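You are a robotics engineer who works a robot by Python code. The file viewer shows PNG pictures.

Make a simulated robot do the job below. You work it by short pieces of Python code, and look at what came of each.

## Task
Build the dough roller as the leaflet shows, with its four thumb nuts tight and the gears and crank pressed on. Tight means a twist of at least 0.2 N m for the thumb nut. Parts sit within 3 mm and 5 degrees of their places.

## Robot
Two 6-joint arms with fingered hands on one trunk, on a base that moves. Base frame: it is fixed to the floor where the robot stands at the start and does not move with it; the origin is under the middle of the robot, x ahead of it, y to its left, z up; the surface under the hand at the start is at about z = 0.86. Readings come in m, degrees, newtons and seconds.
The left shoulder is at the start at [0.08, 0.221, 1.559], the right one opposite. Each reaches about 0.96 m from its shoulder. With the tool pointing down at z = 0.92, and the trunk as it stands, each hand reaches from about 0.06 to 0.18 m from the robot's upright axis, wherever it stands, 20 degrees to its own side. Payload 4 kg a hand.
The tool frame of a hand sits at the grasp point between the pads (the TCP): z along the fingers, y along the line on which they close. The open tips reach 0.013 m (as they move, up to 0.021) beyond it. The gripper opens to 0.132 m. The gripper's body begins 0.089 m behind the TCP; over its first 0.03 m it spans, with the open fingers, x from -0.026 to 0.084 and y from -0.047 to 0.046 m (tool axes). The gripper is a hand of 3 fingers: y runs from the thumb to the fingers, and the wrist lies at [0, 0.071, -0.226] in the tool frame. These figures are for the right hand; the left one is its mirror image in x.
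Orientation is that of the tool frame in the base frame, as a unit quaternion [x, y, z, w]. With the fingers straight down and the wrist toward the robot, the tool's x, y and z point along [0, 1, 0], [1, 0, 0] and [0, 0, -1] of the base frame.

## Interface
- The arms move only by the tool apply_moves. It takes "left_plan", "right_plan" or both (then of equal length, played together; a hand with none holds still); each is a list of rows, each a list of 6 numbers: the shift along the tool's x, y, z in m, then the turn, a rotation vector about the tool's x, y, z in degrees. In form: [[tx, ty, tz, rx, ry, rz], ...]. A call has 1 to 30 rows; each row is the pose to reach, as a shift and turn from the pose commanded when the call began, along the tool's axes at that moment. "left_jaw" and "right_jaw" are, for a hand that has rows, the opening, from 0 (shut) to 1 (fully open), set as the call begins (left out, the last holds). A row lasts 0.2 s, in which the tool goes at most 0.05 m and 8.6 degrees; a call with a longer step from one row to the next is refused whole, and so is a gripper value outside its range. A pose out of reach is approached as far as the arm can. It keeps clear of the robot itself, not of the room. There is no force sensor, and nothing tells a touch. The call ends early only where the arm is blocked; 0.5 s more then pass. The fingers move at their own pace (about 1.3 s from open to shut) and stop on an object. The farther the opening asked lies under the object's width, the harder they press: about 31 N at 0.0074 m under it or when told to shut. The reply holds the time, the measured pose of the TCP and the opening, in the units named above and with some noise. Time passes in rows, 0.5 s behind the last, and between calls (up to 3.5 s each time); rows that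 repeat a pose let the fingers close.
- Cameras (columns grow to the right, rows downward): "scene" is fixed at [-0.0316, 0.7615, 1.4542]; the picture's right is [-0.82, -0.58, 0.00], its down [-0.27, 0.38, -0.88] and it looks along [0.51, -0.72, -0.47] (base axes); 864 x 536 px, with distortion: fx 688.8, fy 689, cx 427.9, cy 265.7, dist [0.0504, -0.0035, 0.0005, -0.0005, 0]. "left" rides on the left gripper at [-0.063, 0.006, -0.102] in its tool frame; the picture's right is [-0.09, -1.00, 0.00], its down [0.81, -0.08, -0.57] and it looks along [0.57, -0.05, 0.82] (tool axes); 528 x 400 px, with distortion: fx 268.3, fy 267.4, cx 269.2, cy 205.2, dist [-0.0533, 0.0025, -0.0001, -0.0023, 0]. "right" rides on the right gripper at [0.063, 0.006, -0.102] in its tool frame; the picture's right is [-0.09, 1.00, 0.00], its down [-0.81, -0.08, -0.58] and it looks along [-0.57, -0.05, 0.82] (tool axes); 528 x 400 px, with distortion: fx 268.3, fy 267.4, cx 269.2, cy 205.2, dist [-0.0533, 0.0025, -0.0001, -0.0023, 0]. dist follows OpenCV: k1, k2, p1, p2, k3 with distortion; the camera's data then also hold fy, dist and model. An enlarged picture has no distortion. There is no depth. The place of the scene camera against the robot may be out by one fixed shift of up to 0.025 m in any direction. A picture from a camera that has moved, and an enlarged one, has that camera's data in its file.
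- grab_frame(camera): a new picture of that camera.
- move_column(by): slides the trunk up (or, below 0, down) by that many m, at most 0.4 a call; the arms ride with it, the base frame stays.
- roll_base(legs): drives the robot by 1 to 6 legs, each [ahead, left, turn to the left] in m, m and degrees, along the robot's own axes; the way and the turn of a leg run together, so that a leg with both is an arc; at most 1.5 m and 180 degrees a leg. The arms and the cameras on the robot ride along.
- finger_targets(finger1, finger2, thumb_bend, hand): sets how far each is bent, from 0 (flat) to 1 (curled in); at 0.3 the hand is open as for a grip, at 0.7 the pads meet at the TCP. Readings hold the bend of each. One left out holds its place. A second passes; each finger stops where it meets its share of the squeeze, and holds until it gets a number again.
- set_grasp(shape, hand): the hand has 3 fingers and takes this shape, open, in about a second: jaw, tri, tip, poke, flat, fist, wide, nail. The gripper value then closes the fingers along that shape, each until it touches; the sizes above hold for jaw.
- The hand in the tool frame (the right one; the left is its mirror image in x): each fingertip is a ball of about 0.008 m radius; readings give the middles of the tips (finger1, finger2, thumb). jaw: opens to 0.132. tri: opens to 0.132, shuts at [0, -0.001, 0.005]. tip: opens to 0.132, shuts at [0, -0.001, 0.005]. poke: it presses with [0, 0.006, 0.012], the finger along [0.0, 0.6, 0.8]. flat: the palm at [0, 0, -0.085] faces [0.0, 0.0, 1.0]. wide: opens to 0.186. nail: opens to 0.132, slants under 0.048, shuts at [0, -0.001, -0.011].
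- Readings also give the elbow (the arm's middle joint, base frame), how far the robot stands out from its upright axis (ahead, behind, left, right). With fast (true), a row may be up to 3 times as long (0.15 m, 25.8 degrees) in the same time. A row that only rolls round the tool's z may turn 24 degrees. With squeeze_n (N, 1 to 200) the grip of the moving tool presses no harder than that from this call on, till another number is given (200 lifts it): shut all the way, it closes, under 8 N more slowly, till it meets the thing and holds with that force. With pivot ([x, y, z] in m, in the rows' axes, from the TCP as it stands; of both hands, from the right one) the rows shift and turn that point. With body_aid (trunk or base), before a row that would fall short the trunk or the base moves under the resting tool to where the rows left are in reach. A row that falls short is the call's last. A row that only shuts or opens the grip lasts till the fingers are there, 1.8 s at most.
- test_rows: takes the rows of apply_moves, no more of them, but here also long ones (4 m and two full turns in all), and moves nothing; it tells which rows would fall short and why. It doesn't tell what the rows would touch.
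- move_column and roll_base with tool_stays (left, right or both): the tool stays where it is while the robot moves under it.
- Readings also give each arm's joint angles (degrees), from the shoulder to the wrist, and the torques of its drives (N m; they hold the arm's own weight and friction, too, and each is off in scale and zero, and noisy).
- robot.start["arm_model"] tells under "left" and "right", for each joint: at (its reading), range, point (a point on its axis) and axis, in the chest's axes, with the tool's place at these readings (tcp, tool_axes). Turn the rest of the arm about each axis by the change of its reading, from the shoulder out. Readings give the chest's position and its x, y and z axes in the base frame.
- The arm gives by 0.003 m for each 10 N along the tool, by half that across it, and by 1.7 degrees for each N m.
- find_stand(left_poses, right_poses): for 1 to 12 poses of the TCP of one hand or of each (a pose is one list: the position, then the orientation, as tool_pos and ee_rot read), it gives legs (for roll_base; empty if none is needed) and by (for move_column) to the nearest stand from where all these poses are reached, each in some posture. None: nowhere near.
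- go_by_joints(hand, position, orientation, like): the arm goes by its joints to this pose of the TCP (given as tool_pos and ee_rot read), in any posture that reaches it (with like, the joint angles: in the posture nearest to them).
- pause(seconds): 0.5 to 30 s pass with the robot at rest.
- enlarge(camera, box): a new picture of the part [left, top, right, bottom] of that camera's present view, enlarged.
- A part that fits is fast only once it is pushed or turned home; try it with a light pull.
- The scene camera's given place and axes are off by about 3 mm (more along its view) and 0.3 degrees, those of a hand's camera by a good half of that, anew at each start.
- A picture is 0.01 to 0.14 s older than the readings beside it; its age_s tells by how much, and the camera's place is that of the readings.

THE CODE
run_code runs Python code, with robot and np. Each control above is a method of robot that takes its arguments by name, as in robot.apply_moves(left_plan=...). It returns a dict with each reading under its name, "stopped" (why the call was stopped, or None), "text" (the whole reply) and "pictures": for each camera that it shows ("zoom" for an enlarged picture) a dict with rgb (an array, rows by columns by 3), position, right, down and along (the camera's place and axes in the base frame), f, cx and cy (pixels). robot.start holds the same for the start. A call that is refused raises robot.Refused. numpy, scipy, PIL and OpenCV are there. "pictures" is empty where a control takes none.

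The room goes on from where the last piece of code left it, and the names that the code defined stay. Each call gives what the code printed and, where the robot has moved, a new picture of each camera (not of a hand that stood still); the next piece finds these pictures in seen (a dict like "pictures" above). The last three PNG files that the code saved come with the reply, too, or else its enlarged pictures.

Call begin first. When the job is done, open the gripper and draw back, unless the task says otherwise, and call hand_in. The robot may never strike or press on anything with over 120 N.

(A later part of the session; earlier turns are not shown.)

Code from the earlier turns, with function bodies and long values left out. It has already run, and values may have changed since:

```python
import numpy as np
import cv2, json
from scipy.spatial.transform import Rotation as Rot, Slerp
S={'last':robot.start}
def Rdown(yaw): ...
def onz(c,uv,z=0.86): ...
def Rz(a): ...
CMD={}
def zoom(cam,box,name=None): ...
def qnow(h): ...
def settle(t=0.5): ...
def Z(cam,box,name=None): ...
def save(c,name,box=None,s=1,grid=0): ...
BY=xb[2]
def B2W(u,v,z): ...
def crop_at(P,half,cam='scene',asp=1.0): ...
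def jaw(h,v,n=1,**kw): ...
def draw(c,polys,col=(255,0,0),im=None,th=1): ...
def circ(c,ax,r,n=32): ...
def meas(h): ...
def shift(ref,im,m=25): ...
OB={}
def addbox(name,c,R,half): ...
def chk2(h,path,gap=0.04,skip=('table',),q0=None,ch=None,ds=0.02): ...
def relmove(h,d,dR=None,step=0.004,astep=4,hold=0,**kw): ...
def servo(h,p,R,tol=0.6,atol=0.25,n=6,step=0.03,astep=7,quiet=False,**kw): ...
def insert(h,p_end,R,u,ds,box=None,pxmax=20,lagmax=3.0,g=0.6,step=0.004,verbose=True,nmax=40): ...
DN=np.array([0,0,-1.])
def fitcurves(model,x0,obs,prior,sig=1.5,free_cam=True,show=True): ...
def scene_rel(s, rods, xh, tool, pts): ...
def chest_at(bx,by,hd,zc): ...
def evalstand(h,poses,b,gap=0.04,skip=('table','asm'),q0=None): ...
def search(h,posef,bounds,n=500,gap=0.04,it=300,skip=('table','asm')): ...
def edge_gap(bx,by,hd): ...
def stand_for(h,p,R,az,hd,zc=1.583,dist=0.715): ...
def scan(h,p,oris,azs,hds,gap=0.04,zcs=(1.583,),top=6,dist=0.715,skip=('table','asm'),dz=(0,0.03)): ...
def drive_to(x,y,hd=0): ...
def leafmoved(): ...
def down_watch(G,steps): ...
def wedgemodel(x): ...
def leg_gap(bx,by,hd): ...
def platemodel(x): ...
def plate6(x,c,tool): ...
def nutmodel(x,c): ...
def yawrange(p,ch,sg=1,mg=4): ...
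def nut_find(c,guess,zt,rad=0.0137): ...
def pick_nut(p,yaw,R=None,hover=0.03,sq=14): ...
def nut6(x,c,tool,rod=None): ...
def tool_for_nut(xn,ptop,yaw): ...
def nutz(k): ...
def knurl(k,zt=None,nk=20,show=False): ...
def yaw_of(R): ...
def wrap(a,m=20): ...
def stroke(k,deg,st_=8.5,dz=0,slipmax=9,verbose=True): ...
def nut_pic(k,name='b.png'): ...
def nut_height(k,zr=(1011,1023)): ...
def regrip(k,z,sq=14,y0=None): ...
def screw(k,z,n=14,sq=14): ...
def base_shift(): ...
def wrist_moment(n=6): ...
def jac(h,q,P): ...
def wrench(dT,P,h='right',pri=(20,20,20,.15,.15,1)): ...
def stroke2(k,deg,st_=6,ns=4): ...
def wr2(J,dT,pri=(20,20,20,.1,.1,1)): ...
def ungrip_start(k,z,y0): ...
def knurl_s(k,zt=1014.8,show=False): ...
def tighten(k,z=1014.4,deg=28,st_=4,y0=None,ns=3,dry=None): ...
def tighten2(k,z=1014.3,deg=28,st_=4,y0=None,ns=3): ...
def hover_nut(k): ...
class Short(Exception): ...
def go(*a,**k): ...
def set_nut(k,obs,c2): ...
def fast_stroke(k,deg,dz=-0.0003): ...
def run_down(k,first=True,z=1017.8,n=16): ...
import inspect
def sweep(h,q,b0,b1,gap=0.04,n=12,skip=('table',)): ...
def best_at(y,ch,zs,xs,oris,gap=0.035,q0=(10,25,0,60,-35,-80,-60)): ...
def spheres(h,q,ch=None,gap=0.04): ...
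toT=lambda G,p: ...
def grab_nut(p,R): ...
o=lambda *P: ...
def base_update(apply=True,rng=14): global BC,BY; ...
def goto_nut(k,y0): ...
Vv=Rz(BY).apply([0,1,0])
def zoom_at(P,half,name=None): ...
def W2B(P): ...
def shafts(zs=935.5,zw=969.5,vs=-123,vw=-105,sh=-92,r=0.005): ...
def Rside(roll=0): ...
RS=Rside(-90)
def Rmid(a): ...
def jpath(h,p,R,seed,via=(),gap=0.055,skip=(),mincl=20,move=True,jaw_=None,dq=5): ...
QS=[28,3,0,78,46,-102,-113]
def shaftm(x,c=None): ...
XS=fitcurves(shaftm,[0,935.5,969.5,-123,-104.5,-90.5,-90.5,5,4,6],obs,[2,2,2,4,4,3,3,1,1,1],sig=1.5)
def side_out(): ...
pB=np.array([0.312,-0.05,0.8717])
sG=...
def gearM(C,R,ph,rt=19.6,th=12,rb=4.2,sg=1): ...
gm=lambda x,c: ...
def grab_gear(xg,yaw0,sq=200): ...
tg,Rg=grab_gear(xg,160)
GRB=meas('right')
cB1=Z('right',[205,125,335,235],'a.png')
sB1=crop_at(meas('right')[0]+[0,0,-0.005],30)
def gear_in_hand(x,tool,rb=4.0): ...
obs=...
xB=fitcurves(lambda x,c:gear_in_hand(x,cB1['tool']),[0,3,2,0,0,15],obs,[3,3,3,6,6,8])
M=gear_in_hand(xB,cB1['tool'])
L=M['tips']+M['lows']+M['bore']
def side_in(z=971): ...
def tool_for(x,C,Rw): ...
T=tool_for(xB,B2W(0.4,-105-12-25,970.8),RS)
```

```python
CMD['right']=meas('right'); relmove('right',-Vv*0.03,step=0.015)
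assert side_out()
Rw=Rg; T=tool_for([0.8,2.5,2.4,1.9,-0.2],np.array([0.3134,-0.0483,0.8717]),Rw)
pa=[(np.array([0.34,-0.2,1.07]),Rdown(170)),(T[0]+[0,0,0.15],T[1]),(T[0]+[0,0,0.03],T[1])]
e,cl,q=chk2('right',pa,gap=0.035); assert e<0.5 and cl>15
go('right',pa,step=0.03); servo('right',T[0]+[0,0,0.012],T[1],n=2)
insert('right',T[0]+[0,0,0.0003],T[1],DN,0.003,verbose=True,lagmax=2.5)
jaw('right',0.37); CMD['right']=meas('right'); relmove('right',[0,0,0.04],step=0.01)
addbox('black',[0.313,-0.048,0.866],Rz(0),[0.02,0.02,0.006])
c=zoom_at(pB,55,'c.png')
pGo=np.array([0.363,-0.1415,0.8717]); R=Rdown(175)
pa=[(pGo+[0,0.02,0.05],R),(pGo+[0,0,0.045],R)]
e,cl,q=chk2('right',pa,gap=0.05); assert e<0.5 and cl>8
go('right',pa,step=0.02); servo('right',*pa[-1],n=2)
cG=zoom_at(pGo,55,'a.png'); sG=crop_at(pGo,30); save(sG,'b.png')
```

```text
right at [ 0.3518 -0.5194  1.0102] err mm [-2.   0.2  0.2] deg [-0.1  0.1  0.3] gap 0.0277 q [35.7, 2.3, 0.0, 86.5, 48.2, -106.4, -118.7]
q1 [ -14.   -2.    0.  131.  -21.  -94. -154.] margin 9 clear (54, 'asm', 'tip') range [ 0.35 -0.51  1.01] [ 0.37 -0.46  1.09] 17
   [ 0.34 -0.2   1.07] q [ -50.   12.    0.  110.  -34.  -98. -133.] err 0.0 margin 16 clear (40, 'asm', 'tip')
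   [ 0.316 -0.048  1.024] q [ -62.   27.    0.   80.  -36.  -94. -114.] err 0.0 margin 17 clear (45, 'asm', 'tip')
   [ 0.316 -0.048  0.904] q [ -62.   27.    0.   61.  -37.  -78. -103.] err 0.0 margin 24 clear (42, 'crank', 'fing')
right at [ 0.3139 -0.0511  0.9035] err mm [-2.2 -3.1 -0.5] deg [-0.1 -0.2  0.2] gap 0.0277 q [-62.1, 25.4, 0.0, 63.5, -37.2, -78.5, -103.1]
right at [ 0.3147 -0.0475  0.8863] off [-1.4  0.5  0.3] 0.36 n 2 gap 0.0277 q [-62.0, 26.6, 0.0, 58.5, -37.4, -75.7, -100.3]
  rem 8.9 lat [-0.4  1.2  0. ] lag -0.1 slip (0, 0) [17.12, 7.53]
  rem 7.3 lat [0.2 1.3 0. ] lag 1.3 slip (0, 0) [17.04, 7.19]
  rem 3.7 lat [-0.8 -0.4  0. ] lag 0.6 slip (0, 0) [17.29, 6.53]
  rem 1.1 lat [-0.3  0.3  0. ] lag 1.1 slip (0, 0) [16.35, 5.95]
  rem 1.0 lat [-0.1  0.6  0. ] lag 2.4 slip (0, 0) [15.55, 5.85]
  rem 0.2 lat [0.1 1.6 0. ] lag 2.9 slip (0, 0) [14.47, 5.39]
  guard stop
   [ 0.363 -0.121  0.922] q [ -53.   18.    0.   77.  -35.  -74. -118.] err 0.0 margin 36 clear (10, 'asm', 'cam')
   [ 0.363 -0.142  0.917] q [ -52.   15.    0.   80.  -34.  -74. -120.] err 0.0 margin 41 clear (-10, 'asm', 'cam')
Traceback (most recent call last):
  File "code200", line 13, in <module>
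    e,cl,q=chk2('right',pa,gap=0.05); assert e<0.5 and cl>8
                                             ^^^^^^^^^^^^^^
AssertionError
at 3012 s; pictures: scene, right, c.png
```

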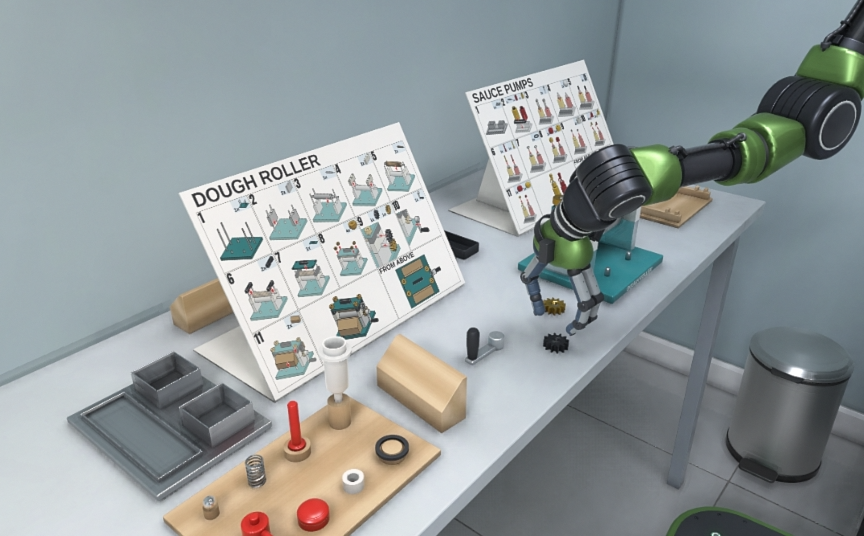

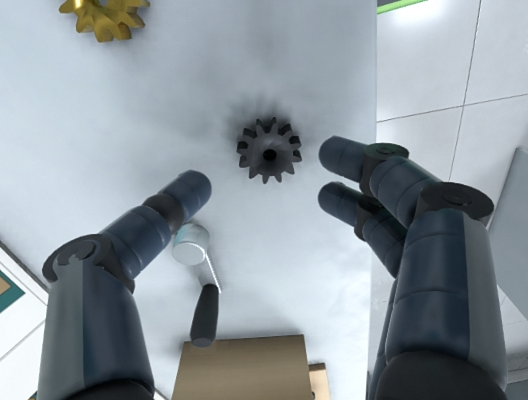

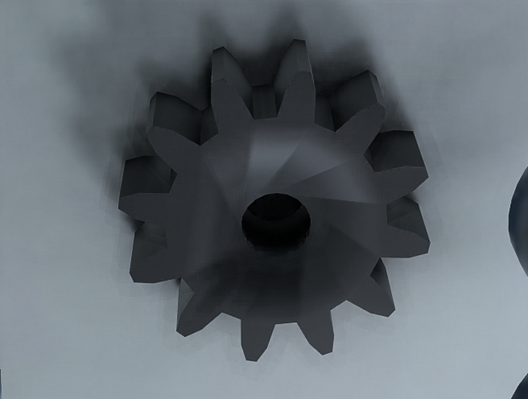

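```python
for yw in (125,120,115):
    R=Rdown(yw); print(yw); chk2('right',[(pGo+[-0.02,0.04,0.05],Rdown(135)),(pGo+[0,0,0.045],R),(pGo+[0,0,0.002],R)],gap=0.05,skip=('table','gold'))
R=Rdown(120); pa=[(pGo+[-0.02,0.04,0.05],Rdown(135)),(pGo+[0,0,0.045],R)]
e,cl,q=chk2('right',pa,gap=0.05); assert e<0.5 and cl>8
CMD['right']=meas('right'); go('right',pa,step=0.02); servo('right',*pa[-1],n=2)
cG=zoom_at(pGo,55,'a.png'); sG=crop_at(pGo,30); save(sG,'b.png')
```

```text
125
   [ 0.343 -0.101  0.922] q [-57.  27.   0.  63. -39. -98. -81.] err 0.0 margin 17 clear (31, 'black', 'tip')
   [ 0.363 -0.142  0.917] q [ -53.   25.    0.   65.  -39. -102.  -76.] err 0.0 margin 13 clear (28, 'asm', 'fing')
   [ 0.363 -0.142  0.874] q [-53.  27.   0.  55. -38. -95. -71.] err 0.0 margin 16 clear (28, 'asm', 'fing')
120
   [ 0.343 -0.101  0.922] q [-57.  27.   0.  63. -39. -98. -81.] err 0.0 margin 17 clear (31, 'black', 'tip')
   [ 0.363 -0.142  0.917] q [ -53.   27.    0.   63.  -38. -104.  -72.] err 0.0 margin 11 clear (26, 'asm', 'fing')
   [ 0.363 -0.142  0.874] q [-53.  28.   0.  53. -37. -97. -67.] err 0.0 margin 13 clear (26, 'asm', 'fing')
115
   [ 0.343 -0.101  0.922] q [-57.  27.   0.  63. -39. -98. -81.] err 0.0 margin 17 clear (31, 'black', 'tip')
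   [ 0.363 -0.142  0.917] q [ -52.   28.    0.   61.  -36. -106.  -68.] err 0.0 margin 9 clear (23, 'asm', 'fing')
   [ 0.363 -0.142  0.874] q [-52.  30.   0.  51. -35. -99. -63.] err 0.0 margin 11 clear (23, 'asm', 'fing')
   [ 0.343 -0.101  0.922] q [-57.  27.   0.  63. -39. -98. -81.] err 0.0 margin 17 clear (31, 'black', 'tip')
   [ 0.363 -0.142  0.917] q [ -53.   27.    0.   63.  -38. -104.  -72.] err 0.0 margin 11 clear (26, 'asm', 'fing')
right at [ 0.3657 -0.1403  0.9141] err mm [ 2.7  1.2 -2.6] deg [ 0.2 -0.3 -0.2] gap 0.0503 q [-52.9, 26.3, 0.0, 63.3, -37.8, -103.9, -71.5]
right at [ 0.3633 -0.142   0.9181] off [ 0.3 -0.5  1.4] 0.42 n 2 gap 0.0503 q [-52.9, 26.1, 0.0, 64.3, -37.8, -104.9, -72.5]
at 3015 s; pictures: scene, right, a.png, b.png
```

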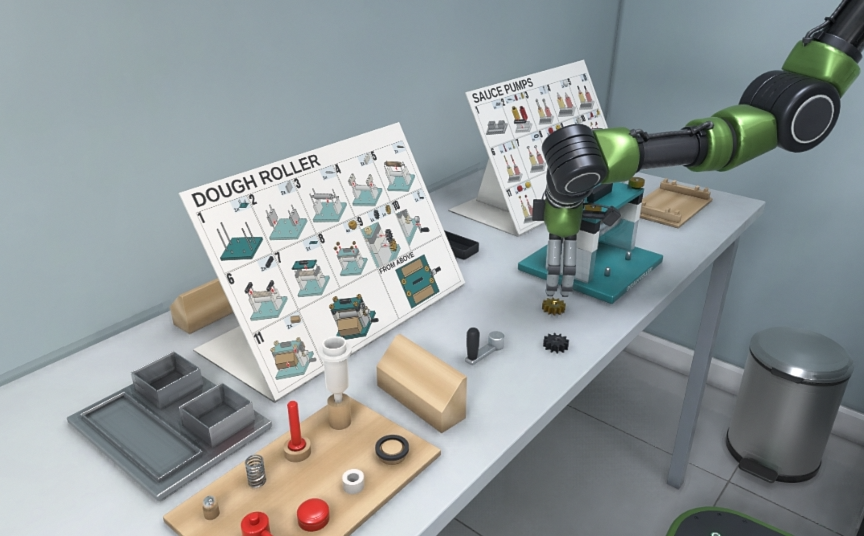

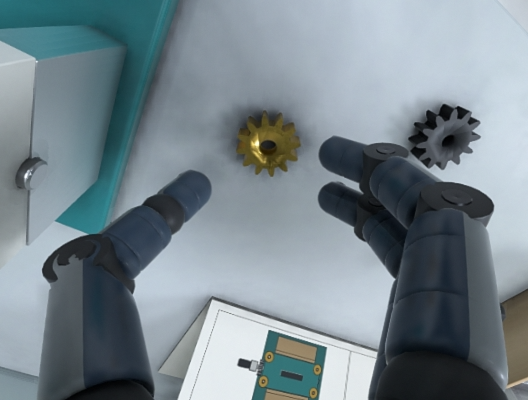

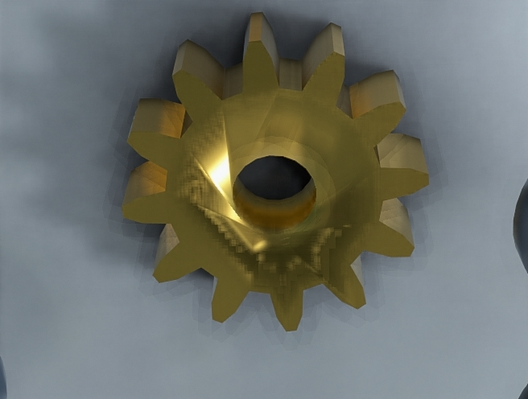

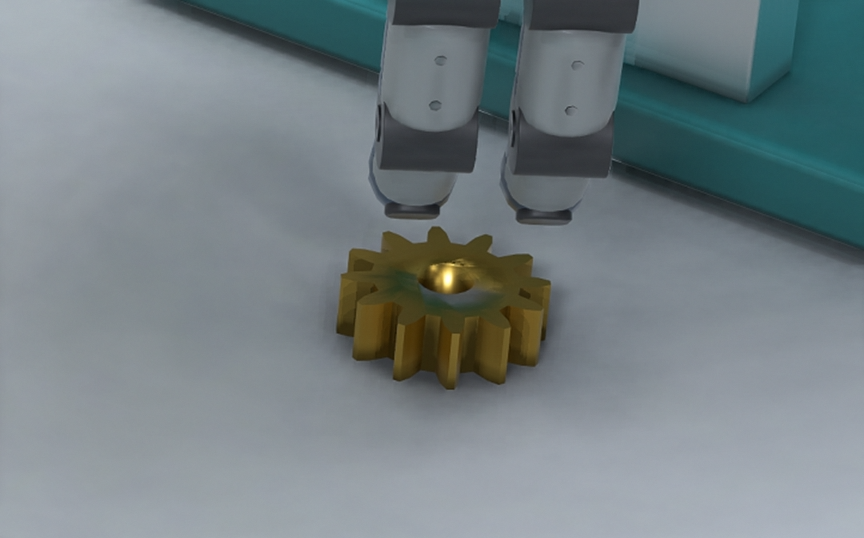

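```python
tips=[(255,42),(339,55),(402,105),(429,180),(411,253),(361,308),(291,330),(217,320),(156,279),(123,211),(129,136),(177,71)]
obs=[(cG,'t%d'%k,p) for k,p in enumerate(tips)]+[(cG,'b0',(257,13)),(cG,'b1',(335,25)),(cG,'b11',(187,41)),(cG,'bore',(233,195),(316,195),(274,232)),(sG,'c',(446,276))]
R=Rdown(120)
xg=fitcurves(gm,[363,-141,0,18.92,12,5],obs,[5,5,15,0.2,0.3,1])
def grab_gear(xg,yaw0,lo=-15):
    d=(xg[2]-15-lo)%30+lo; R=Rdown(yaw0-d); print('yaw',yaw0-d)
    tg=np.array([xg[0],xg[1],874.3])/1000-R.apply([0,0.0025,0])
    e,cl,q=chk2('right',[(tg+[0,0,0.025],R),(tg,R)],gap=0.05,skip=('table','gold','black')); assert e<0.5 and cl>8
    servo('right',tg+[0,0,0.025],R,n=3,jaw=0.37)
    insert('right',tg+[0,0,0.004],R,DN,0.006,verbose=False,lagmax=4,step=0.005); insert('right',tg,R,DN,0.0015,verbose=False,lagmax=2.5); print((meas('right')[0]-tg)*1000,S['last']['right_joint torques'])
    return tg,R
tg,Rg=grab_gear(xg,120,lo=-20)
c=Z('right',[190,110,350,230],'a.png'); s=crop_at(pGo,35); save(s,'b.png')
```

```text
fit [ 361.58 -141.17   -1.17   18.9    12.11    5.03] 
 sd [0.43 0.43 0.15 0.08 0.23 0.11] rms px 0.86 max 2.6 [[-0.1, -0.2, -0.0], [0.2, 0.5, -0.6]]
yaw 136.17205531253657
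   [ 0.363 -0.143  0.899] q [-53.  23.   0.  66. -40. -93. -84.] err 0.0 margin 14 clear (17, 'asm', 'cam')
   [ 0.363 -0.143  0.874] q [-53.  24.   0.  60. -40. -90. -81.] err 0.0 margin 23 clear (17, 'asm', 'cam')
right at [ 0.3626 -0.1422  0.9001] off [-0.8  0.7  0.8] 0.2 n 3 gap 0.0503 q [-53.5, 22.5, 0.0, 66.6, -39.9, -93.9, -83.6]
[-0.522  -0.9675 -0.5769] [1.08, 15.48, -1.21, 6.55, -0.54, 0.08, -0.2]
at 3022 s; pictures: scene, right, a.png, b.png
```

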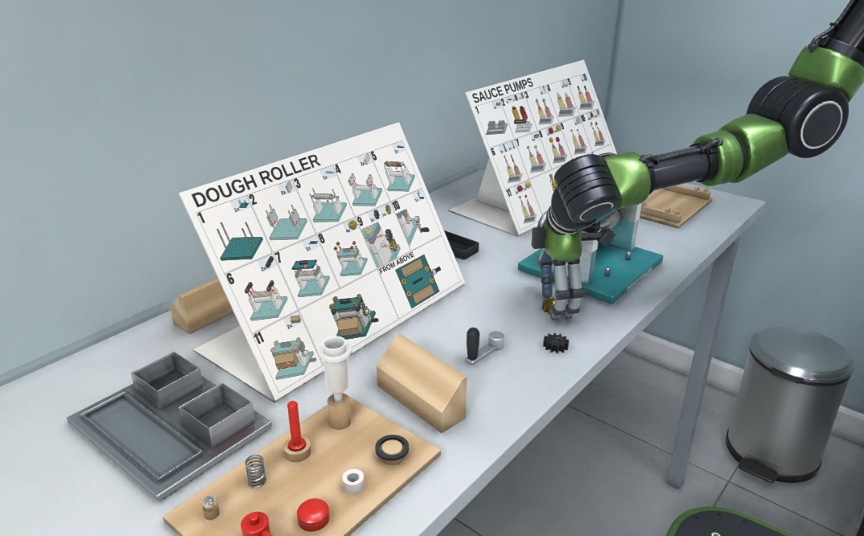

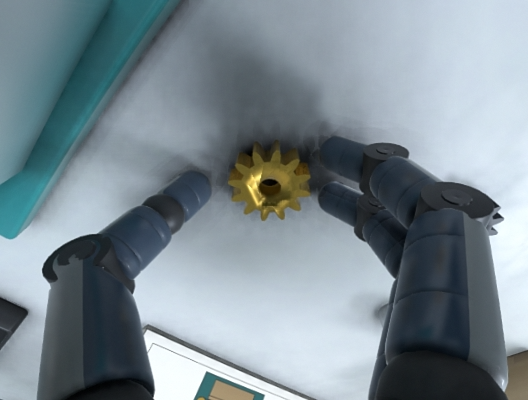

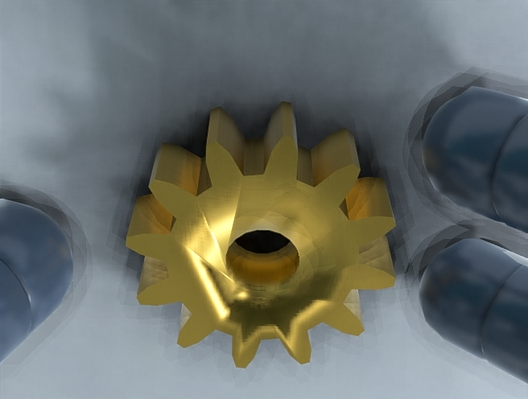

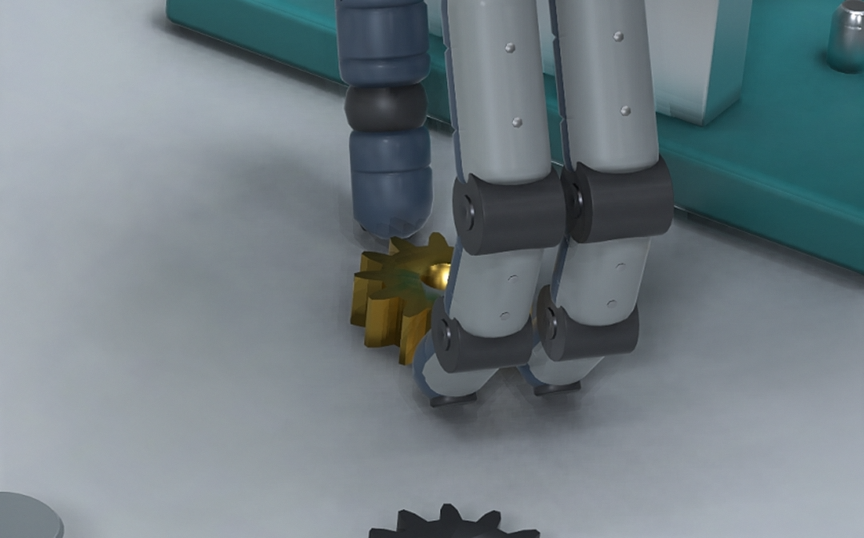

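```python
print('gap',jaw('right',0,squeeze_n=25)); settle(); GRG=meas('right'); print(GRG[0]); CMD['right']=GRG
relmove('right',[0,0,0.02],step=0.005); print(S['last']['right_finger_gap'],S['last']['right_fingertips'])
OB.pop('gold',None)
go('right',(np.array([0.34,-0.09,0.93]),Rdown(165)),step=0.02)
cB1=Z('right',[205,125,335,235],'a.png'); sB1=crop_at(meas('right')[0]+[0,0,-0.005],30); save(sB1,'b.png')
```

```text
gap 0.0338
[ 0.3628 -0.1436  0.8738]
0.0282 [[0.012, 0.0218, 0.0051], [-0.0116, 0.0231, 0.0048], [0.0, -0.0201, 0.003]]
right at [ 0.3386 -0.0907  0.9308] err mm [-1.4 -0.7  0.8] deg [-0.2  0.   0. ] gap 0.0282 q [-58.4, 21.3, 0.0, 73.9, -38.4, -83.3, -106.2]
at 3026 s; pictures: scene, right, a.png, b.png
```

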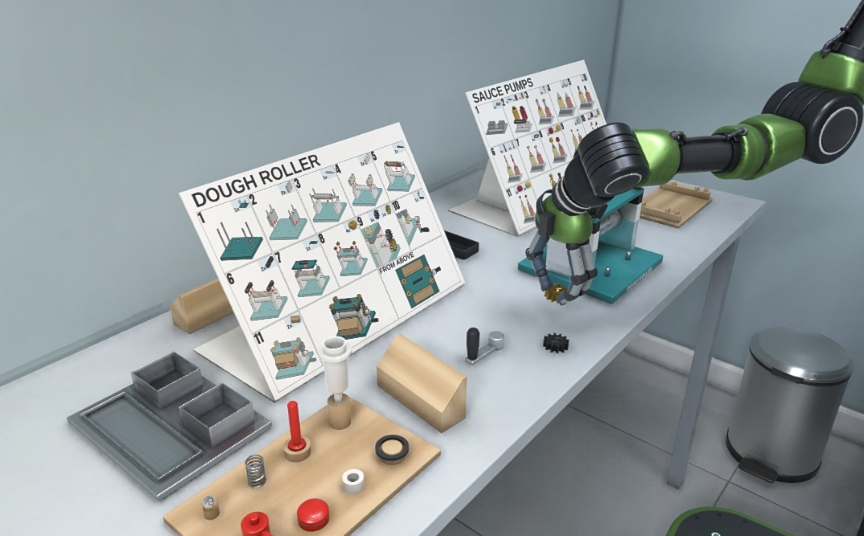

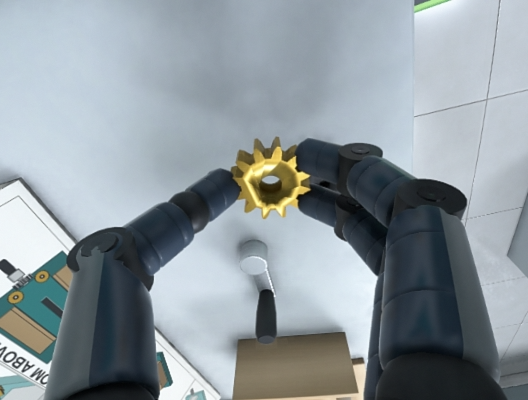

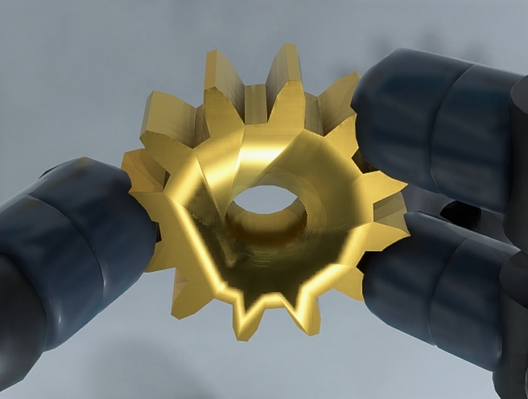

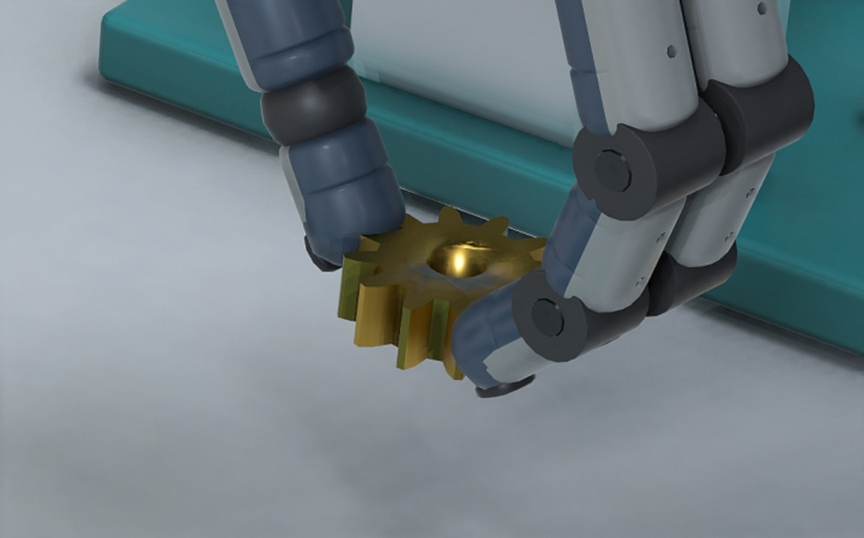

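```python
obs=[(cB1,'t0',(295,81)),(cB1,'t5',(314,335)),(cB1,'t6',(243,340)),(cB1,'t7',(175,317)),(cB1,'t10',(143,133)),(cB1,'t11',(209,87)),(cB1,'t2',(407,185)),
 (cB1,'b0',(291,44)),(cB1,'b11',(211,50)),(cB1,'b10',(151,92)),(cB1,'b9',(124,156)),(cB1,'bore',(225,215),(307,215),(266,250)),
 (sB1,'c',(457,260)),(sB1,'tips',(449,208),(504,217),(345,256),(360,282),(407,305)),(sB1,'lows',(339,317),(356,344),(402,368),(458,379))]
xG=fitcurves(lambda x,c:gear_in_hand(x,cB1['tool'],5.0),[0,3,2,0,0,15],obs,[3,3,3,6,6,8])
side_in()
T=tool_for(xG,B2W(0.4,-123.5-12-25,937.5),RS)
e,cl,q=chk2('right',[T,(T[0]+Vv*0.056,T[1])],gap=0.028,skip=('asm','shaft'))
if e<0.5 and cl>10:
    go('right',T,step=0.02); servo('right',*T,n=2)
cB2=Z('right',[200,110,345,235],'a.png'); print(S['last']['right_fingertips'])
```

```text
fit [ 1.02  2.88  2.36 -0.1  -0.37 15.14] 
 sd [0.43 0.41 0.48 0.44 0.35 0.23] rms px 2.17 max 8.5 [[0.0, -0.1, 0.3], [-0.1, 0.4, -0.8]]
   [ 0.339 -0.09   1.03 ] q [ -58.   23.    0.   87.  -38.  -95. -116.] err 0.0 margin 20 clear (57, 'asm', 'cam')
   [ 0.34  -0.2    1.075] q [ -50.   12.    0.  111.  -34.  -99. -133.] err 0.0 margin 16 clear (46, 'asm', 'tip')
   [ 0.37  -0.46   1.085] q [ -14.   -2.    0.  131.  -21.  -94. -154.] err 0.0 margin 16 clear (45, 'asm', 'tip')
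right at [ 0.3721 -0.4605  1.0838] err mm [ 2.1 -0.5 -1.2] deg [ 0.6 -0.  -0. ] gap 0.0289 q [-13.6, -2.3, 0.0, 131.2, -20.4, -93.5, -154.2]
q1 [  35.    3.    0.   85.   48. -106. -119.] margin 9 clear (56, 'asm', 'tip') range [ 0.35 -0.52  1.01] [ 0.37 -0.47  1.07] 17
   [ 0.359 -0.478  0.935] q [  29.    5.    0.   70.   45.  -98. -117.] err 0.0 margin 10 clear (7, 'cradle', 'palm')
   [ 0.364 -0.422  0.935] q [  21.    2.    0.   74.   47.  -93. -111.] err 0.0 margin 19 clear (7, 'cradle', 'palm')
[[0.012, 0.0203, 0.0043], [-0.0118, 0.0199, 0.0032], [-0.0001, -0.0208, 0.0039]]
at 3035 s; pictures: scene, right, a.png
```

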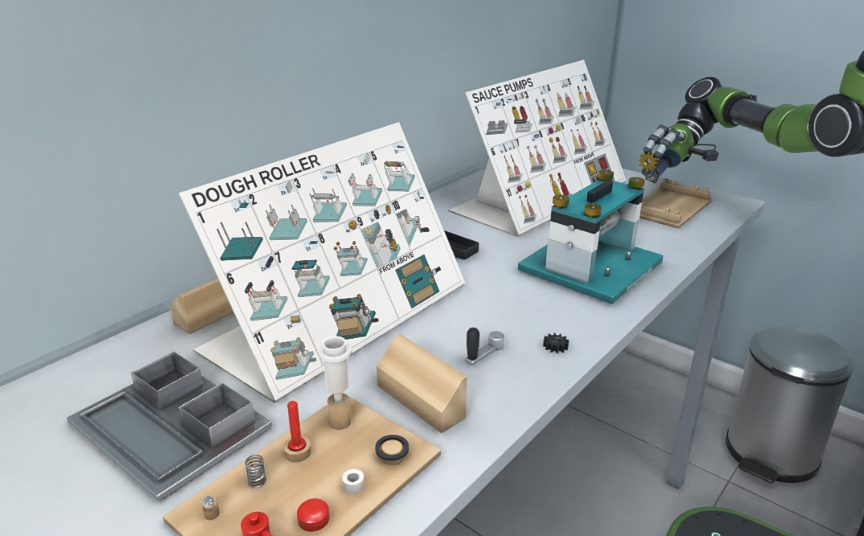

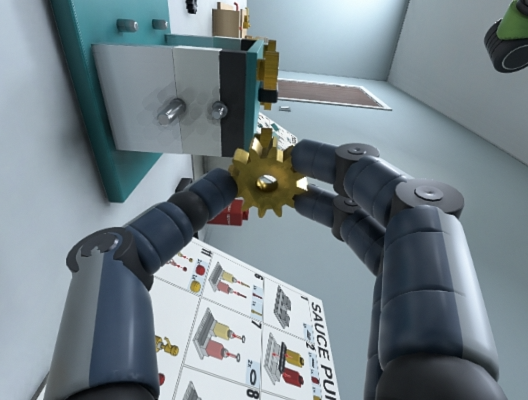

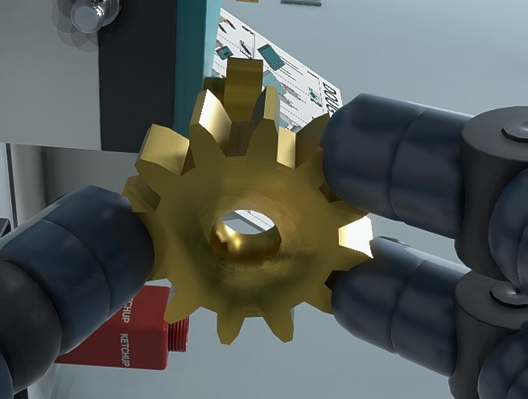

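```python
sC=crop_at(np.array([0.345,-0.66,0.875]),80); 
c0,R0_,hf=OB['cradle']; cor=[c0+R0_@(hf*[a,b,1]) for a,b in ((1,1),(1,-1),(-1,-1),(-1,1),(1,1))]
save(draw(sC,[np.array(cor),np.array(cor)-[0,0,0.0323]]),'c.png')
sB2=crop_at(meas('right')[0],30); save(sB2,'b.png'); save(cB2,'a.png')
```

```text
at 3035 s; pictures: c.png, b.png, a.png
```

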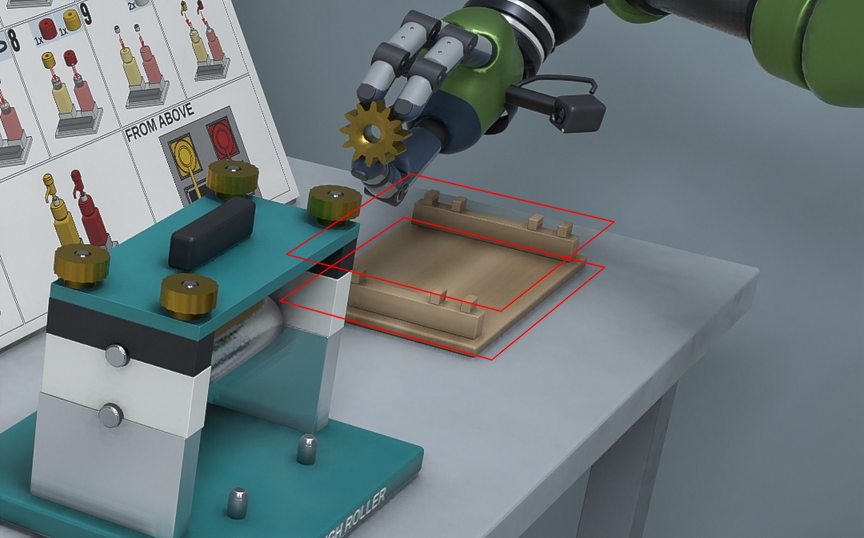

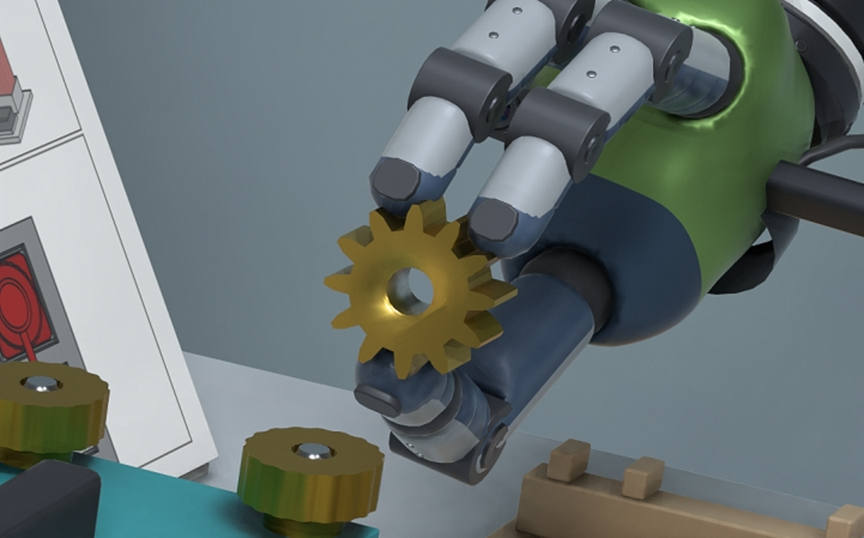

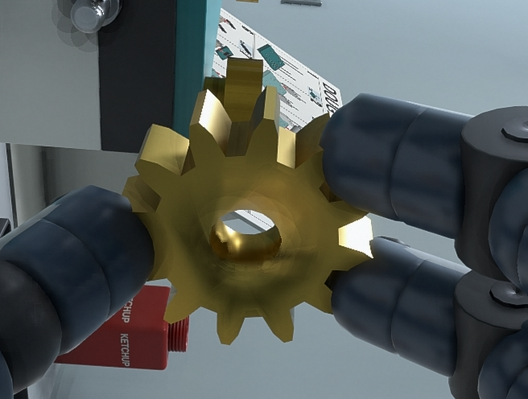

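```python
print('corner',onz(sC,(474,357),0.8597),onz(sC,(586,267),0.8597))
for z in (0.865,0.867): print(z,'rail foot',onz(sC,(476,339),z))
for z in (0.885,0.888,0.891): print(z,onz(sC,(470,298),z),onz(sC,(438,291),z),onz(sC,(358,272),z))
obs=[(cB2,'t0',(268,120)),(cB2,'t5',(286,341)),(cB2,'t6',(225,344)),(cB2,'t7',(168,321)),(cB2,'t10',(137,163)),(cB2,'t11',(195,127)),(cB2,'t2',(372,217)),(cB2,'t3',(372,256)),
 (cB2,'b0',(270,87)),(cB2,'b11',(204,91)),(cB2,'b10',(152,126)),(cB2,'bore',(211,238),(282,238),(246,268)),
 (sB2,'bore2',(387,291),(434,291),(410,267),(410,315)),(sB2,'lows',(415,205),(374,212),(339,240),(324,281),(333,324),(363,361),(403,378),(445,373),(479,347),(496,304))]
xG2=fitcurves(lambda x,c:gear_in_hand(x,cB2['tool'],5.0),xG,obs,[3,3,3,6,6,8])
M=gear_in_hand(xG2,cB2['tool'],5.0); L=M['tips']+M['lows']+M['bore']+M['bore2']; save(np.hstack([draw(cB2,L)[:399],draw(sB2,L)[100:499,250:650]]),'a.png'); print(cB2['rgb'].shape)
```

```text
corner [ 0.2933 -0.5767  0.8597] [ 0.2768 -0.7613  0.8597]
0.865 rail foot [ 0.2977 -0.5918  0.865 ]
0.867 rail foot [ 0.2966 -0.5872  0.867 ]
0.885 [ 0.3088 -0.6049  0.885 ] [ 0.3286 -0.6044  0.885 ] [ 0.38   -0.6056  0.885 ]
0.888 [ 0.3071 -0.5977  0.888 ] [ 0.3267 -0.5972  0.888 ] [ 0.3778 -0.5983  0.888 ]
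0.891 [ 0.3053 -0.5905  0.891 ] [ 0.3248 -0.59    0.891 ] [ 0.3757 -0.5911  0.891 ]
fit [ 0.73  1.08  3.91 -2.99  1.22 15.13] 
 sd [0.42 0.4  0.55 0.58 0.52 0.28] rms px 2.51 max 10.9 [[-0.1, 0.0, -0.2], [0.2, -0.2, 0.6]]
(399, 528, 3)
at 3035 s; pictures: a.png
```

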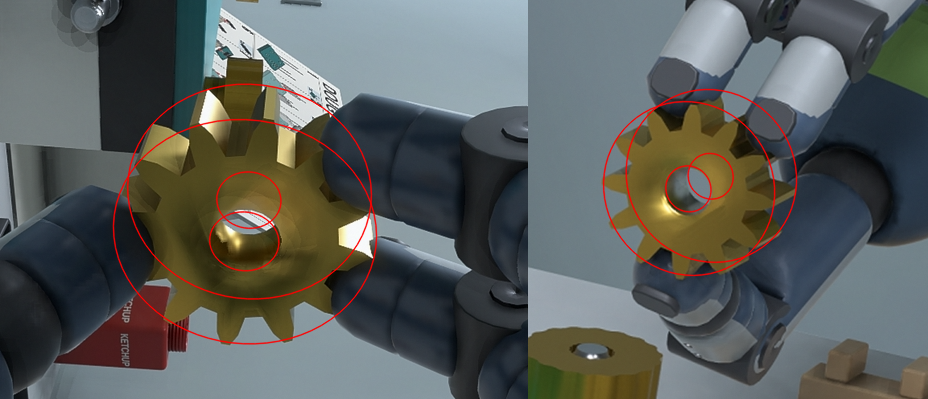

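```python
obs2=[o_ for o_ in obs if o_[1] not in ('t2','t3')]
xG2=fitcurves(lambda x,c:gear_in_hand(x,cB2['tool'],5.0),xG,obs2,[3,3,3,6,6,8])
addbox('cradle',[0.345,-0.675,0.874],Rz(-5),[0.06,0.085,0.0155])
T=tool_for(xG2,B2W(0.4,-123.5-12-8,937.5),RS)
pa=[(T[0]+[0,0,0.045]-Vv*0.01,T[1]),(T[0]+[0,0,0.015]-Vv*0.003,T[1]),T]
e,cl,q=chk2('right',pa,gap=0.028,skip=()); assert e<0.5
CMD['right']=meas('right'); go('right',pa[:2],step=0.015); servo('right',*T,n=3)
cB3=Z('right',[200,110,345,235],'a.png'); print(S['last']['right_fingertips'],S['last']['right_finger_gap'])
s=crop_at(T[0]-Vv*0.07,70); save(s,'b.png')
```

```text
fit [ 0.88  1.12  3.79 -2.84  0.47 14.91] 
 sd [0.42 0.41 0.6  0.64 0.55 0.29] rms px 1.09 max 2.7 [[-0.1, 0.1, -0.2], [0.2, -0.3, 0.7]]
   [ 0.359 -0.472  0.982] q [  28.    1.    0.   84.   44. -103. -109.] err 0.0 margin 10 clear (17, 'shaft', 'tip')
   [ 0.36  -0.465  0.952] q [  27.    2.    0.   78.   44.  -99. -112.] err 0.0 margin 14 clear (9, 'shaft', 'tip')
   [ 0.36  -0.462  0.937] q [  26.    3.    0.   75.   44.  -96. -113.] err 0.0 margin 19 clear (6, 'shaft', 'tip')
right at [ 0.3603 -0.466   0.9491] err mm [ 0.3 -0.7 -2.5] deg [ 0.2 -0.3  0.3] gap 0.0275 q [27.3, 1.8, 0.0, 78.3, 43.8, -98.7, -112.6]
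right at [ 0.3616 -0.462   0.9363] off [ 1.3  0.3 -0.2] 0.35 n 3 gap 0.0275 q [26.4, 2.3, 0.0, 75.6, 43.8, -96.7, -113.4]
[[0.012, 0.0203, 0.0043], [-0.0118, 0.0199, 0.0032], [-0.0001, -0.0208, 0.0039]] 0.0275
at 3039 s; pictures: scene, right, a.png, b.png
```

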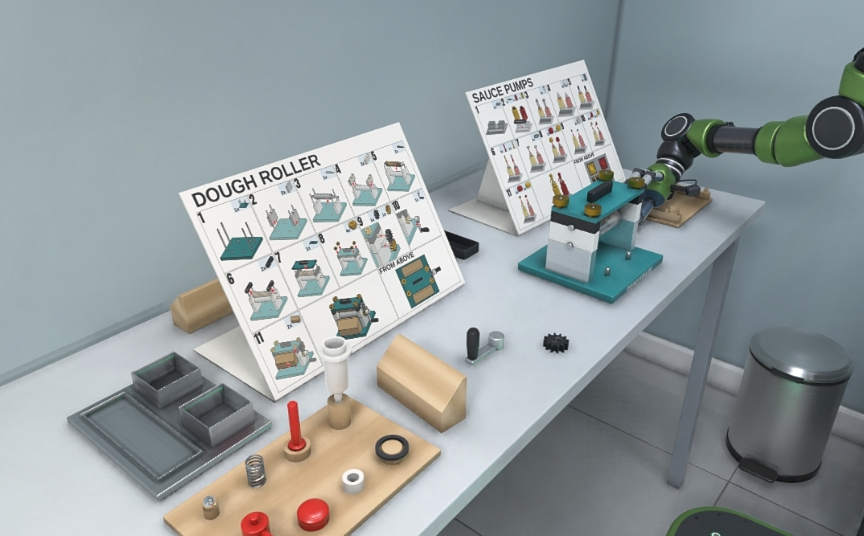

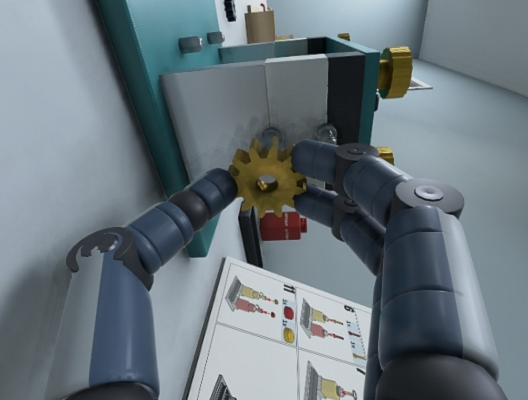

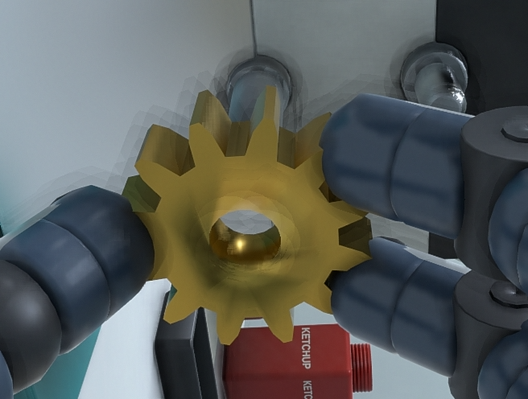

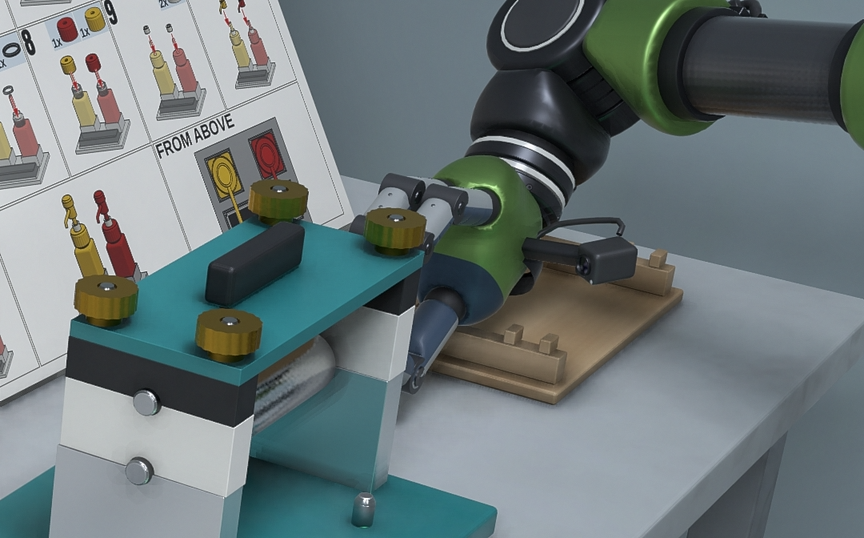

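```python
def chk_over(c,x,rb,name='a.png'):
    M=shaftm(XS); G=gear_in_hand(x,c['tool'],rb)
    im=draw(c,sum([M[k] for k in ('es','ew','ss','sw')],[]),col=(255,0,0)); im=draw(c,G['bore']+G['bore2']+G['tips'],col=(0,255,0),im=im)
    save(cv2.resize(im,None,fx=2,fy=2,interpolation=cv2.INTER_CUBIC),name); C=G['c'][0][0]; ax=np.mean(G['bore2'][0][:-1],0)
    print('near face',W2B(C),'far face',W2B(ax))
chk_over(cB3,xG2,5.0)
```

```text
near face [   1.7 -143.1  937.3] far face [   1.6 -131.1  937.3]
at 3039 s; pictures: a.png
```

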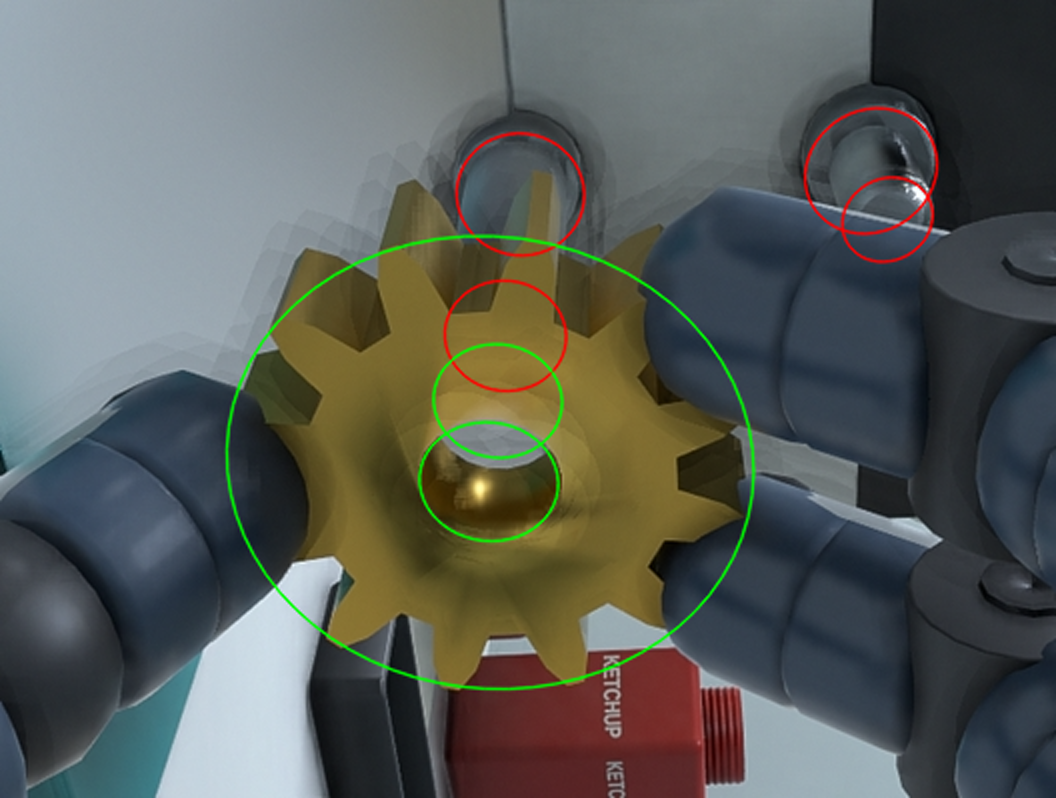

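```python
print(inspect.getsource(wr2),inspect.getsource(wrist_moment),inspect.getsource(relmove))
def slide(Tend,ds,box,pxmax=14,lagmax=3.0,nmax=30,g=0.6):
    p_end,R=Tend; u=Vv; p0,_=meas('right'); tot=0; ref=zoom('right',box)['rgb']; T0=wrist_moment(2)
    for i in range(nmax):
        pm,Rm=meas('right'); rem=(p_end-pm)@u
        if rem<0.0004: return True
        e=(p_end-pm)-u*rem; d=min(ds,rem+0.0003); tot+=d
        relmove('right',u*d+g*e,Rot.from_rotvec((R*Rm.inv()).as_rotvec()*0.4),step=0.004)
        pm,Rm=CMD['right']; rem=(p_end-pm)@u; lag=(tot-(pm-p0)@u)*1000; sh=shift(ref,zoom('right',box)['rgb']); F=wr2(jac('right',qnow('right'),pm),wrist_moment(2)-T0)[:3]
        print('  rem %.1f lat %s lag %.1f slip %s F %s'%(rem*1000,Rz(-BY).apply((pm-p_end)+u*rem)[[0,2]].__mul__(1000).round(1),lag,sh,Rz(-BY).apply(F).round(0)))
        if np.hypot(*sh[:2])>pxmax or lag>lagmax: print('  guard stop'); return False
servo('right',*tool_for(xG2,B2W(0.4,-123.5-12-4,937.5),RS),n=3,tol=0.5)
GBOX=[245,150,292,200]
ok=slide(tool_for(xG2,B2W(0.4,-118,937.5),RS),0.0015,GBOX,pxmax=20)
cB3=Z('right',[200,110,345,235],'a.png'); print(S['last']['right_fingertips'],S['last']['right_finger_gap'])
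```

```text
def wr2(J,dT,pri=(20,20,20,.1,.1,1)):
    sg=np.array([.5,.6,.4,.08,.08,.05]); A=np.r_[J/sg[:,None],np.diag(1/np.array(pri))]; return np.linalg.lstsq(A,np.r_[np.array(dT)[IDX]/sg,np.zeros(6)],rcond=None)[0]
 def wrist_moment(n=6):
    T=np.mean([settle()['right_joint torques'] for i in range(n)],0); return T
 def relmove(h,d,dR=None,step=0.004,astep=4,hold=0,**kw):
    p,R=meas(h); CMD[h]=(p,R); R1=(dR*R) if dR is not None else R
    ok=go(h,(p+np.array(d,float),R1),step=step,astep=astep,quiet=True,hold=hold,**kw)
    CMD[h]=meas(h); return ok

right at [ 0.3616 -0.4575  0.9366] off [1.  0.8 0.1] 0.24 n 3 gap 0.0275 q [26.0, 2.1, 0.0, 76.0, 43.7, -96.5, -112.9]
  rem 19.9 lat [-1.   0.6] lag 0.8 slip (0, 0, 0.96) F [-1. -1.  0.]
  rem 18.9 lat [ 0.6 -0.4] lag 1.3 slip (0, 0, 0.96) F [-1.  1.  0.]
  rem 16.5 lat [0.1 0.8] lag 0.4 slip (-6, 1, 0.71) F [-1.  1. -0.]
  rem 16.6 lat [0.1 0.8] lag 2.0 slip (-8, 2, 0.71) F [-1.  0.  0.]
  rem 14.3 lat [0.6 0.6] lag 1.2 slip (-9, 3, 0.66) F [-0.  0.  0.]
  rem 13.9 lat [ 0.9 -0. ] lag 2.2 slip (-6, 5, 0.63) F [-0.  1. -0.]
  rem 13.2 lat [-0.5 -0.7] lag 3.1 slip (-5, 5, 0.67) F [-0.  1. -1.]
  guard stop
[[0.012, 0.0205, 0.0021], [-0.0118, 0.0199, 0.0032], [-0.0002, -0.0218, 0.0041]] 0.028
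at 3053 s; pictures: scene, right, a.png
```

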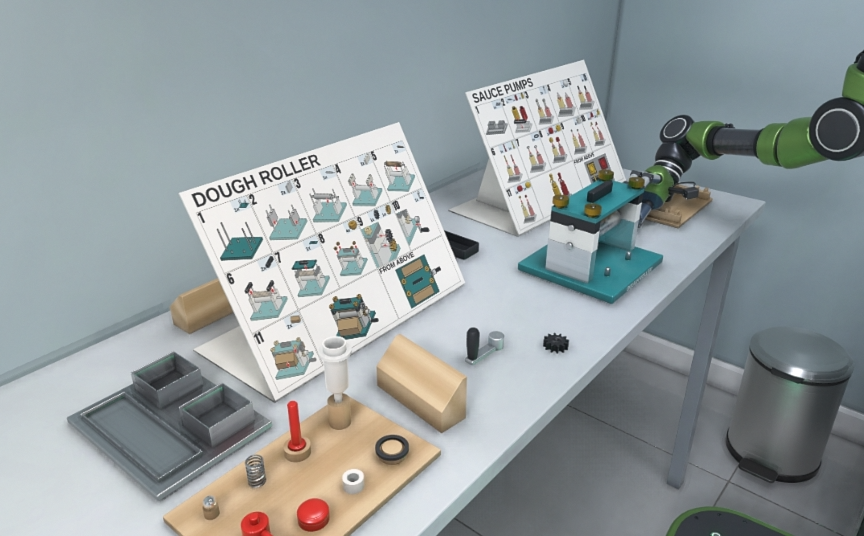

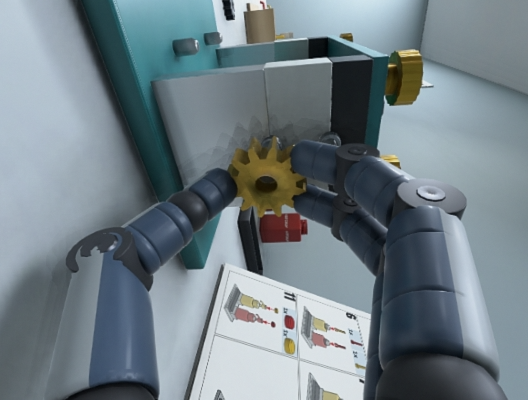

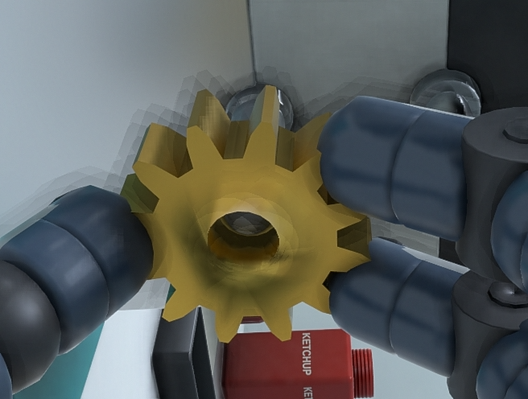

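```python
ok=slide(tool_for(xG2,B2W(0.4,-114,937.3),RS),0.0025,GBOX,pxmax=20,lagmax=4)
cB3=Z('right',[200,110,345,235],'a.png'); print(S['last']['right_fingertips'],S['last']['right_finger_gap']); base_update()
```

```text
rem 13.9 lat [-0.5  0.3] lag -0.8 slip (4, -2, 0.87) F [0. 2. 1.]
  rem 10.8 lat [0.  0.7] lag -1.4 slip (2, -2, 0.82) F [0. 3. 1.]
  rem 7.5 lat [-0.4  0.4] lag -2.2 slip (2, -3, 0.77) F [-2.  1. -0.]
  rem 4.6 lat [-0.   0.5] lag -2.6 slip (4, -4, 0.59) F [1. 0. 1.]
  rem 2.6 lat [-0.5  0.8] lag -2.1 slip (5, -4, 0.57) F [-1.  1. -1.]
  rem 0.8 lat [ 0.1 -0.2] lag -1.4 slip (5, -4, 0.58) F [ 4.  3. -0.]
  rem 0.1 lat [0.5 0.3] lag -1.1 slip (5, -4, 0.57) F [2. 2. 0.]
[[0.011, 0.0199, 0.0045], [-0.0118, 0.0199, 0.0032], [-0.0003, -0.0216, 0.0042]] 0.0282
base dx,dy,deg [-0.87 -0.92 -0.54] res [0.1 0.2 0.2 0.1 0.2]
at 3066 s; pictures: scene, right, a.png
```

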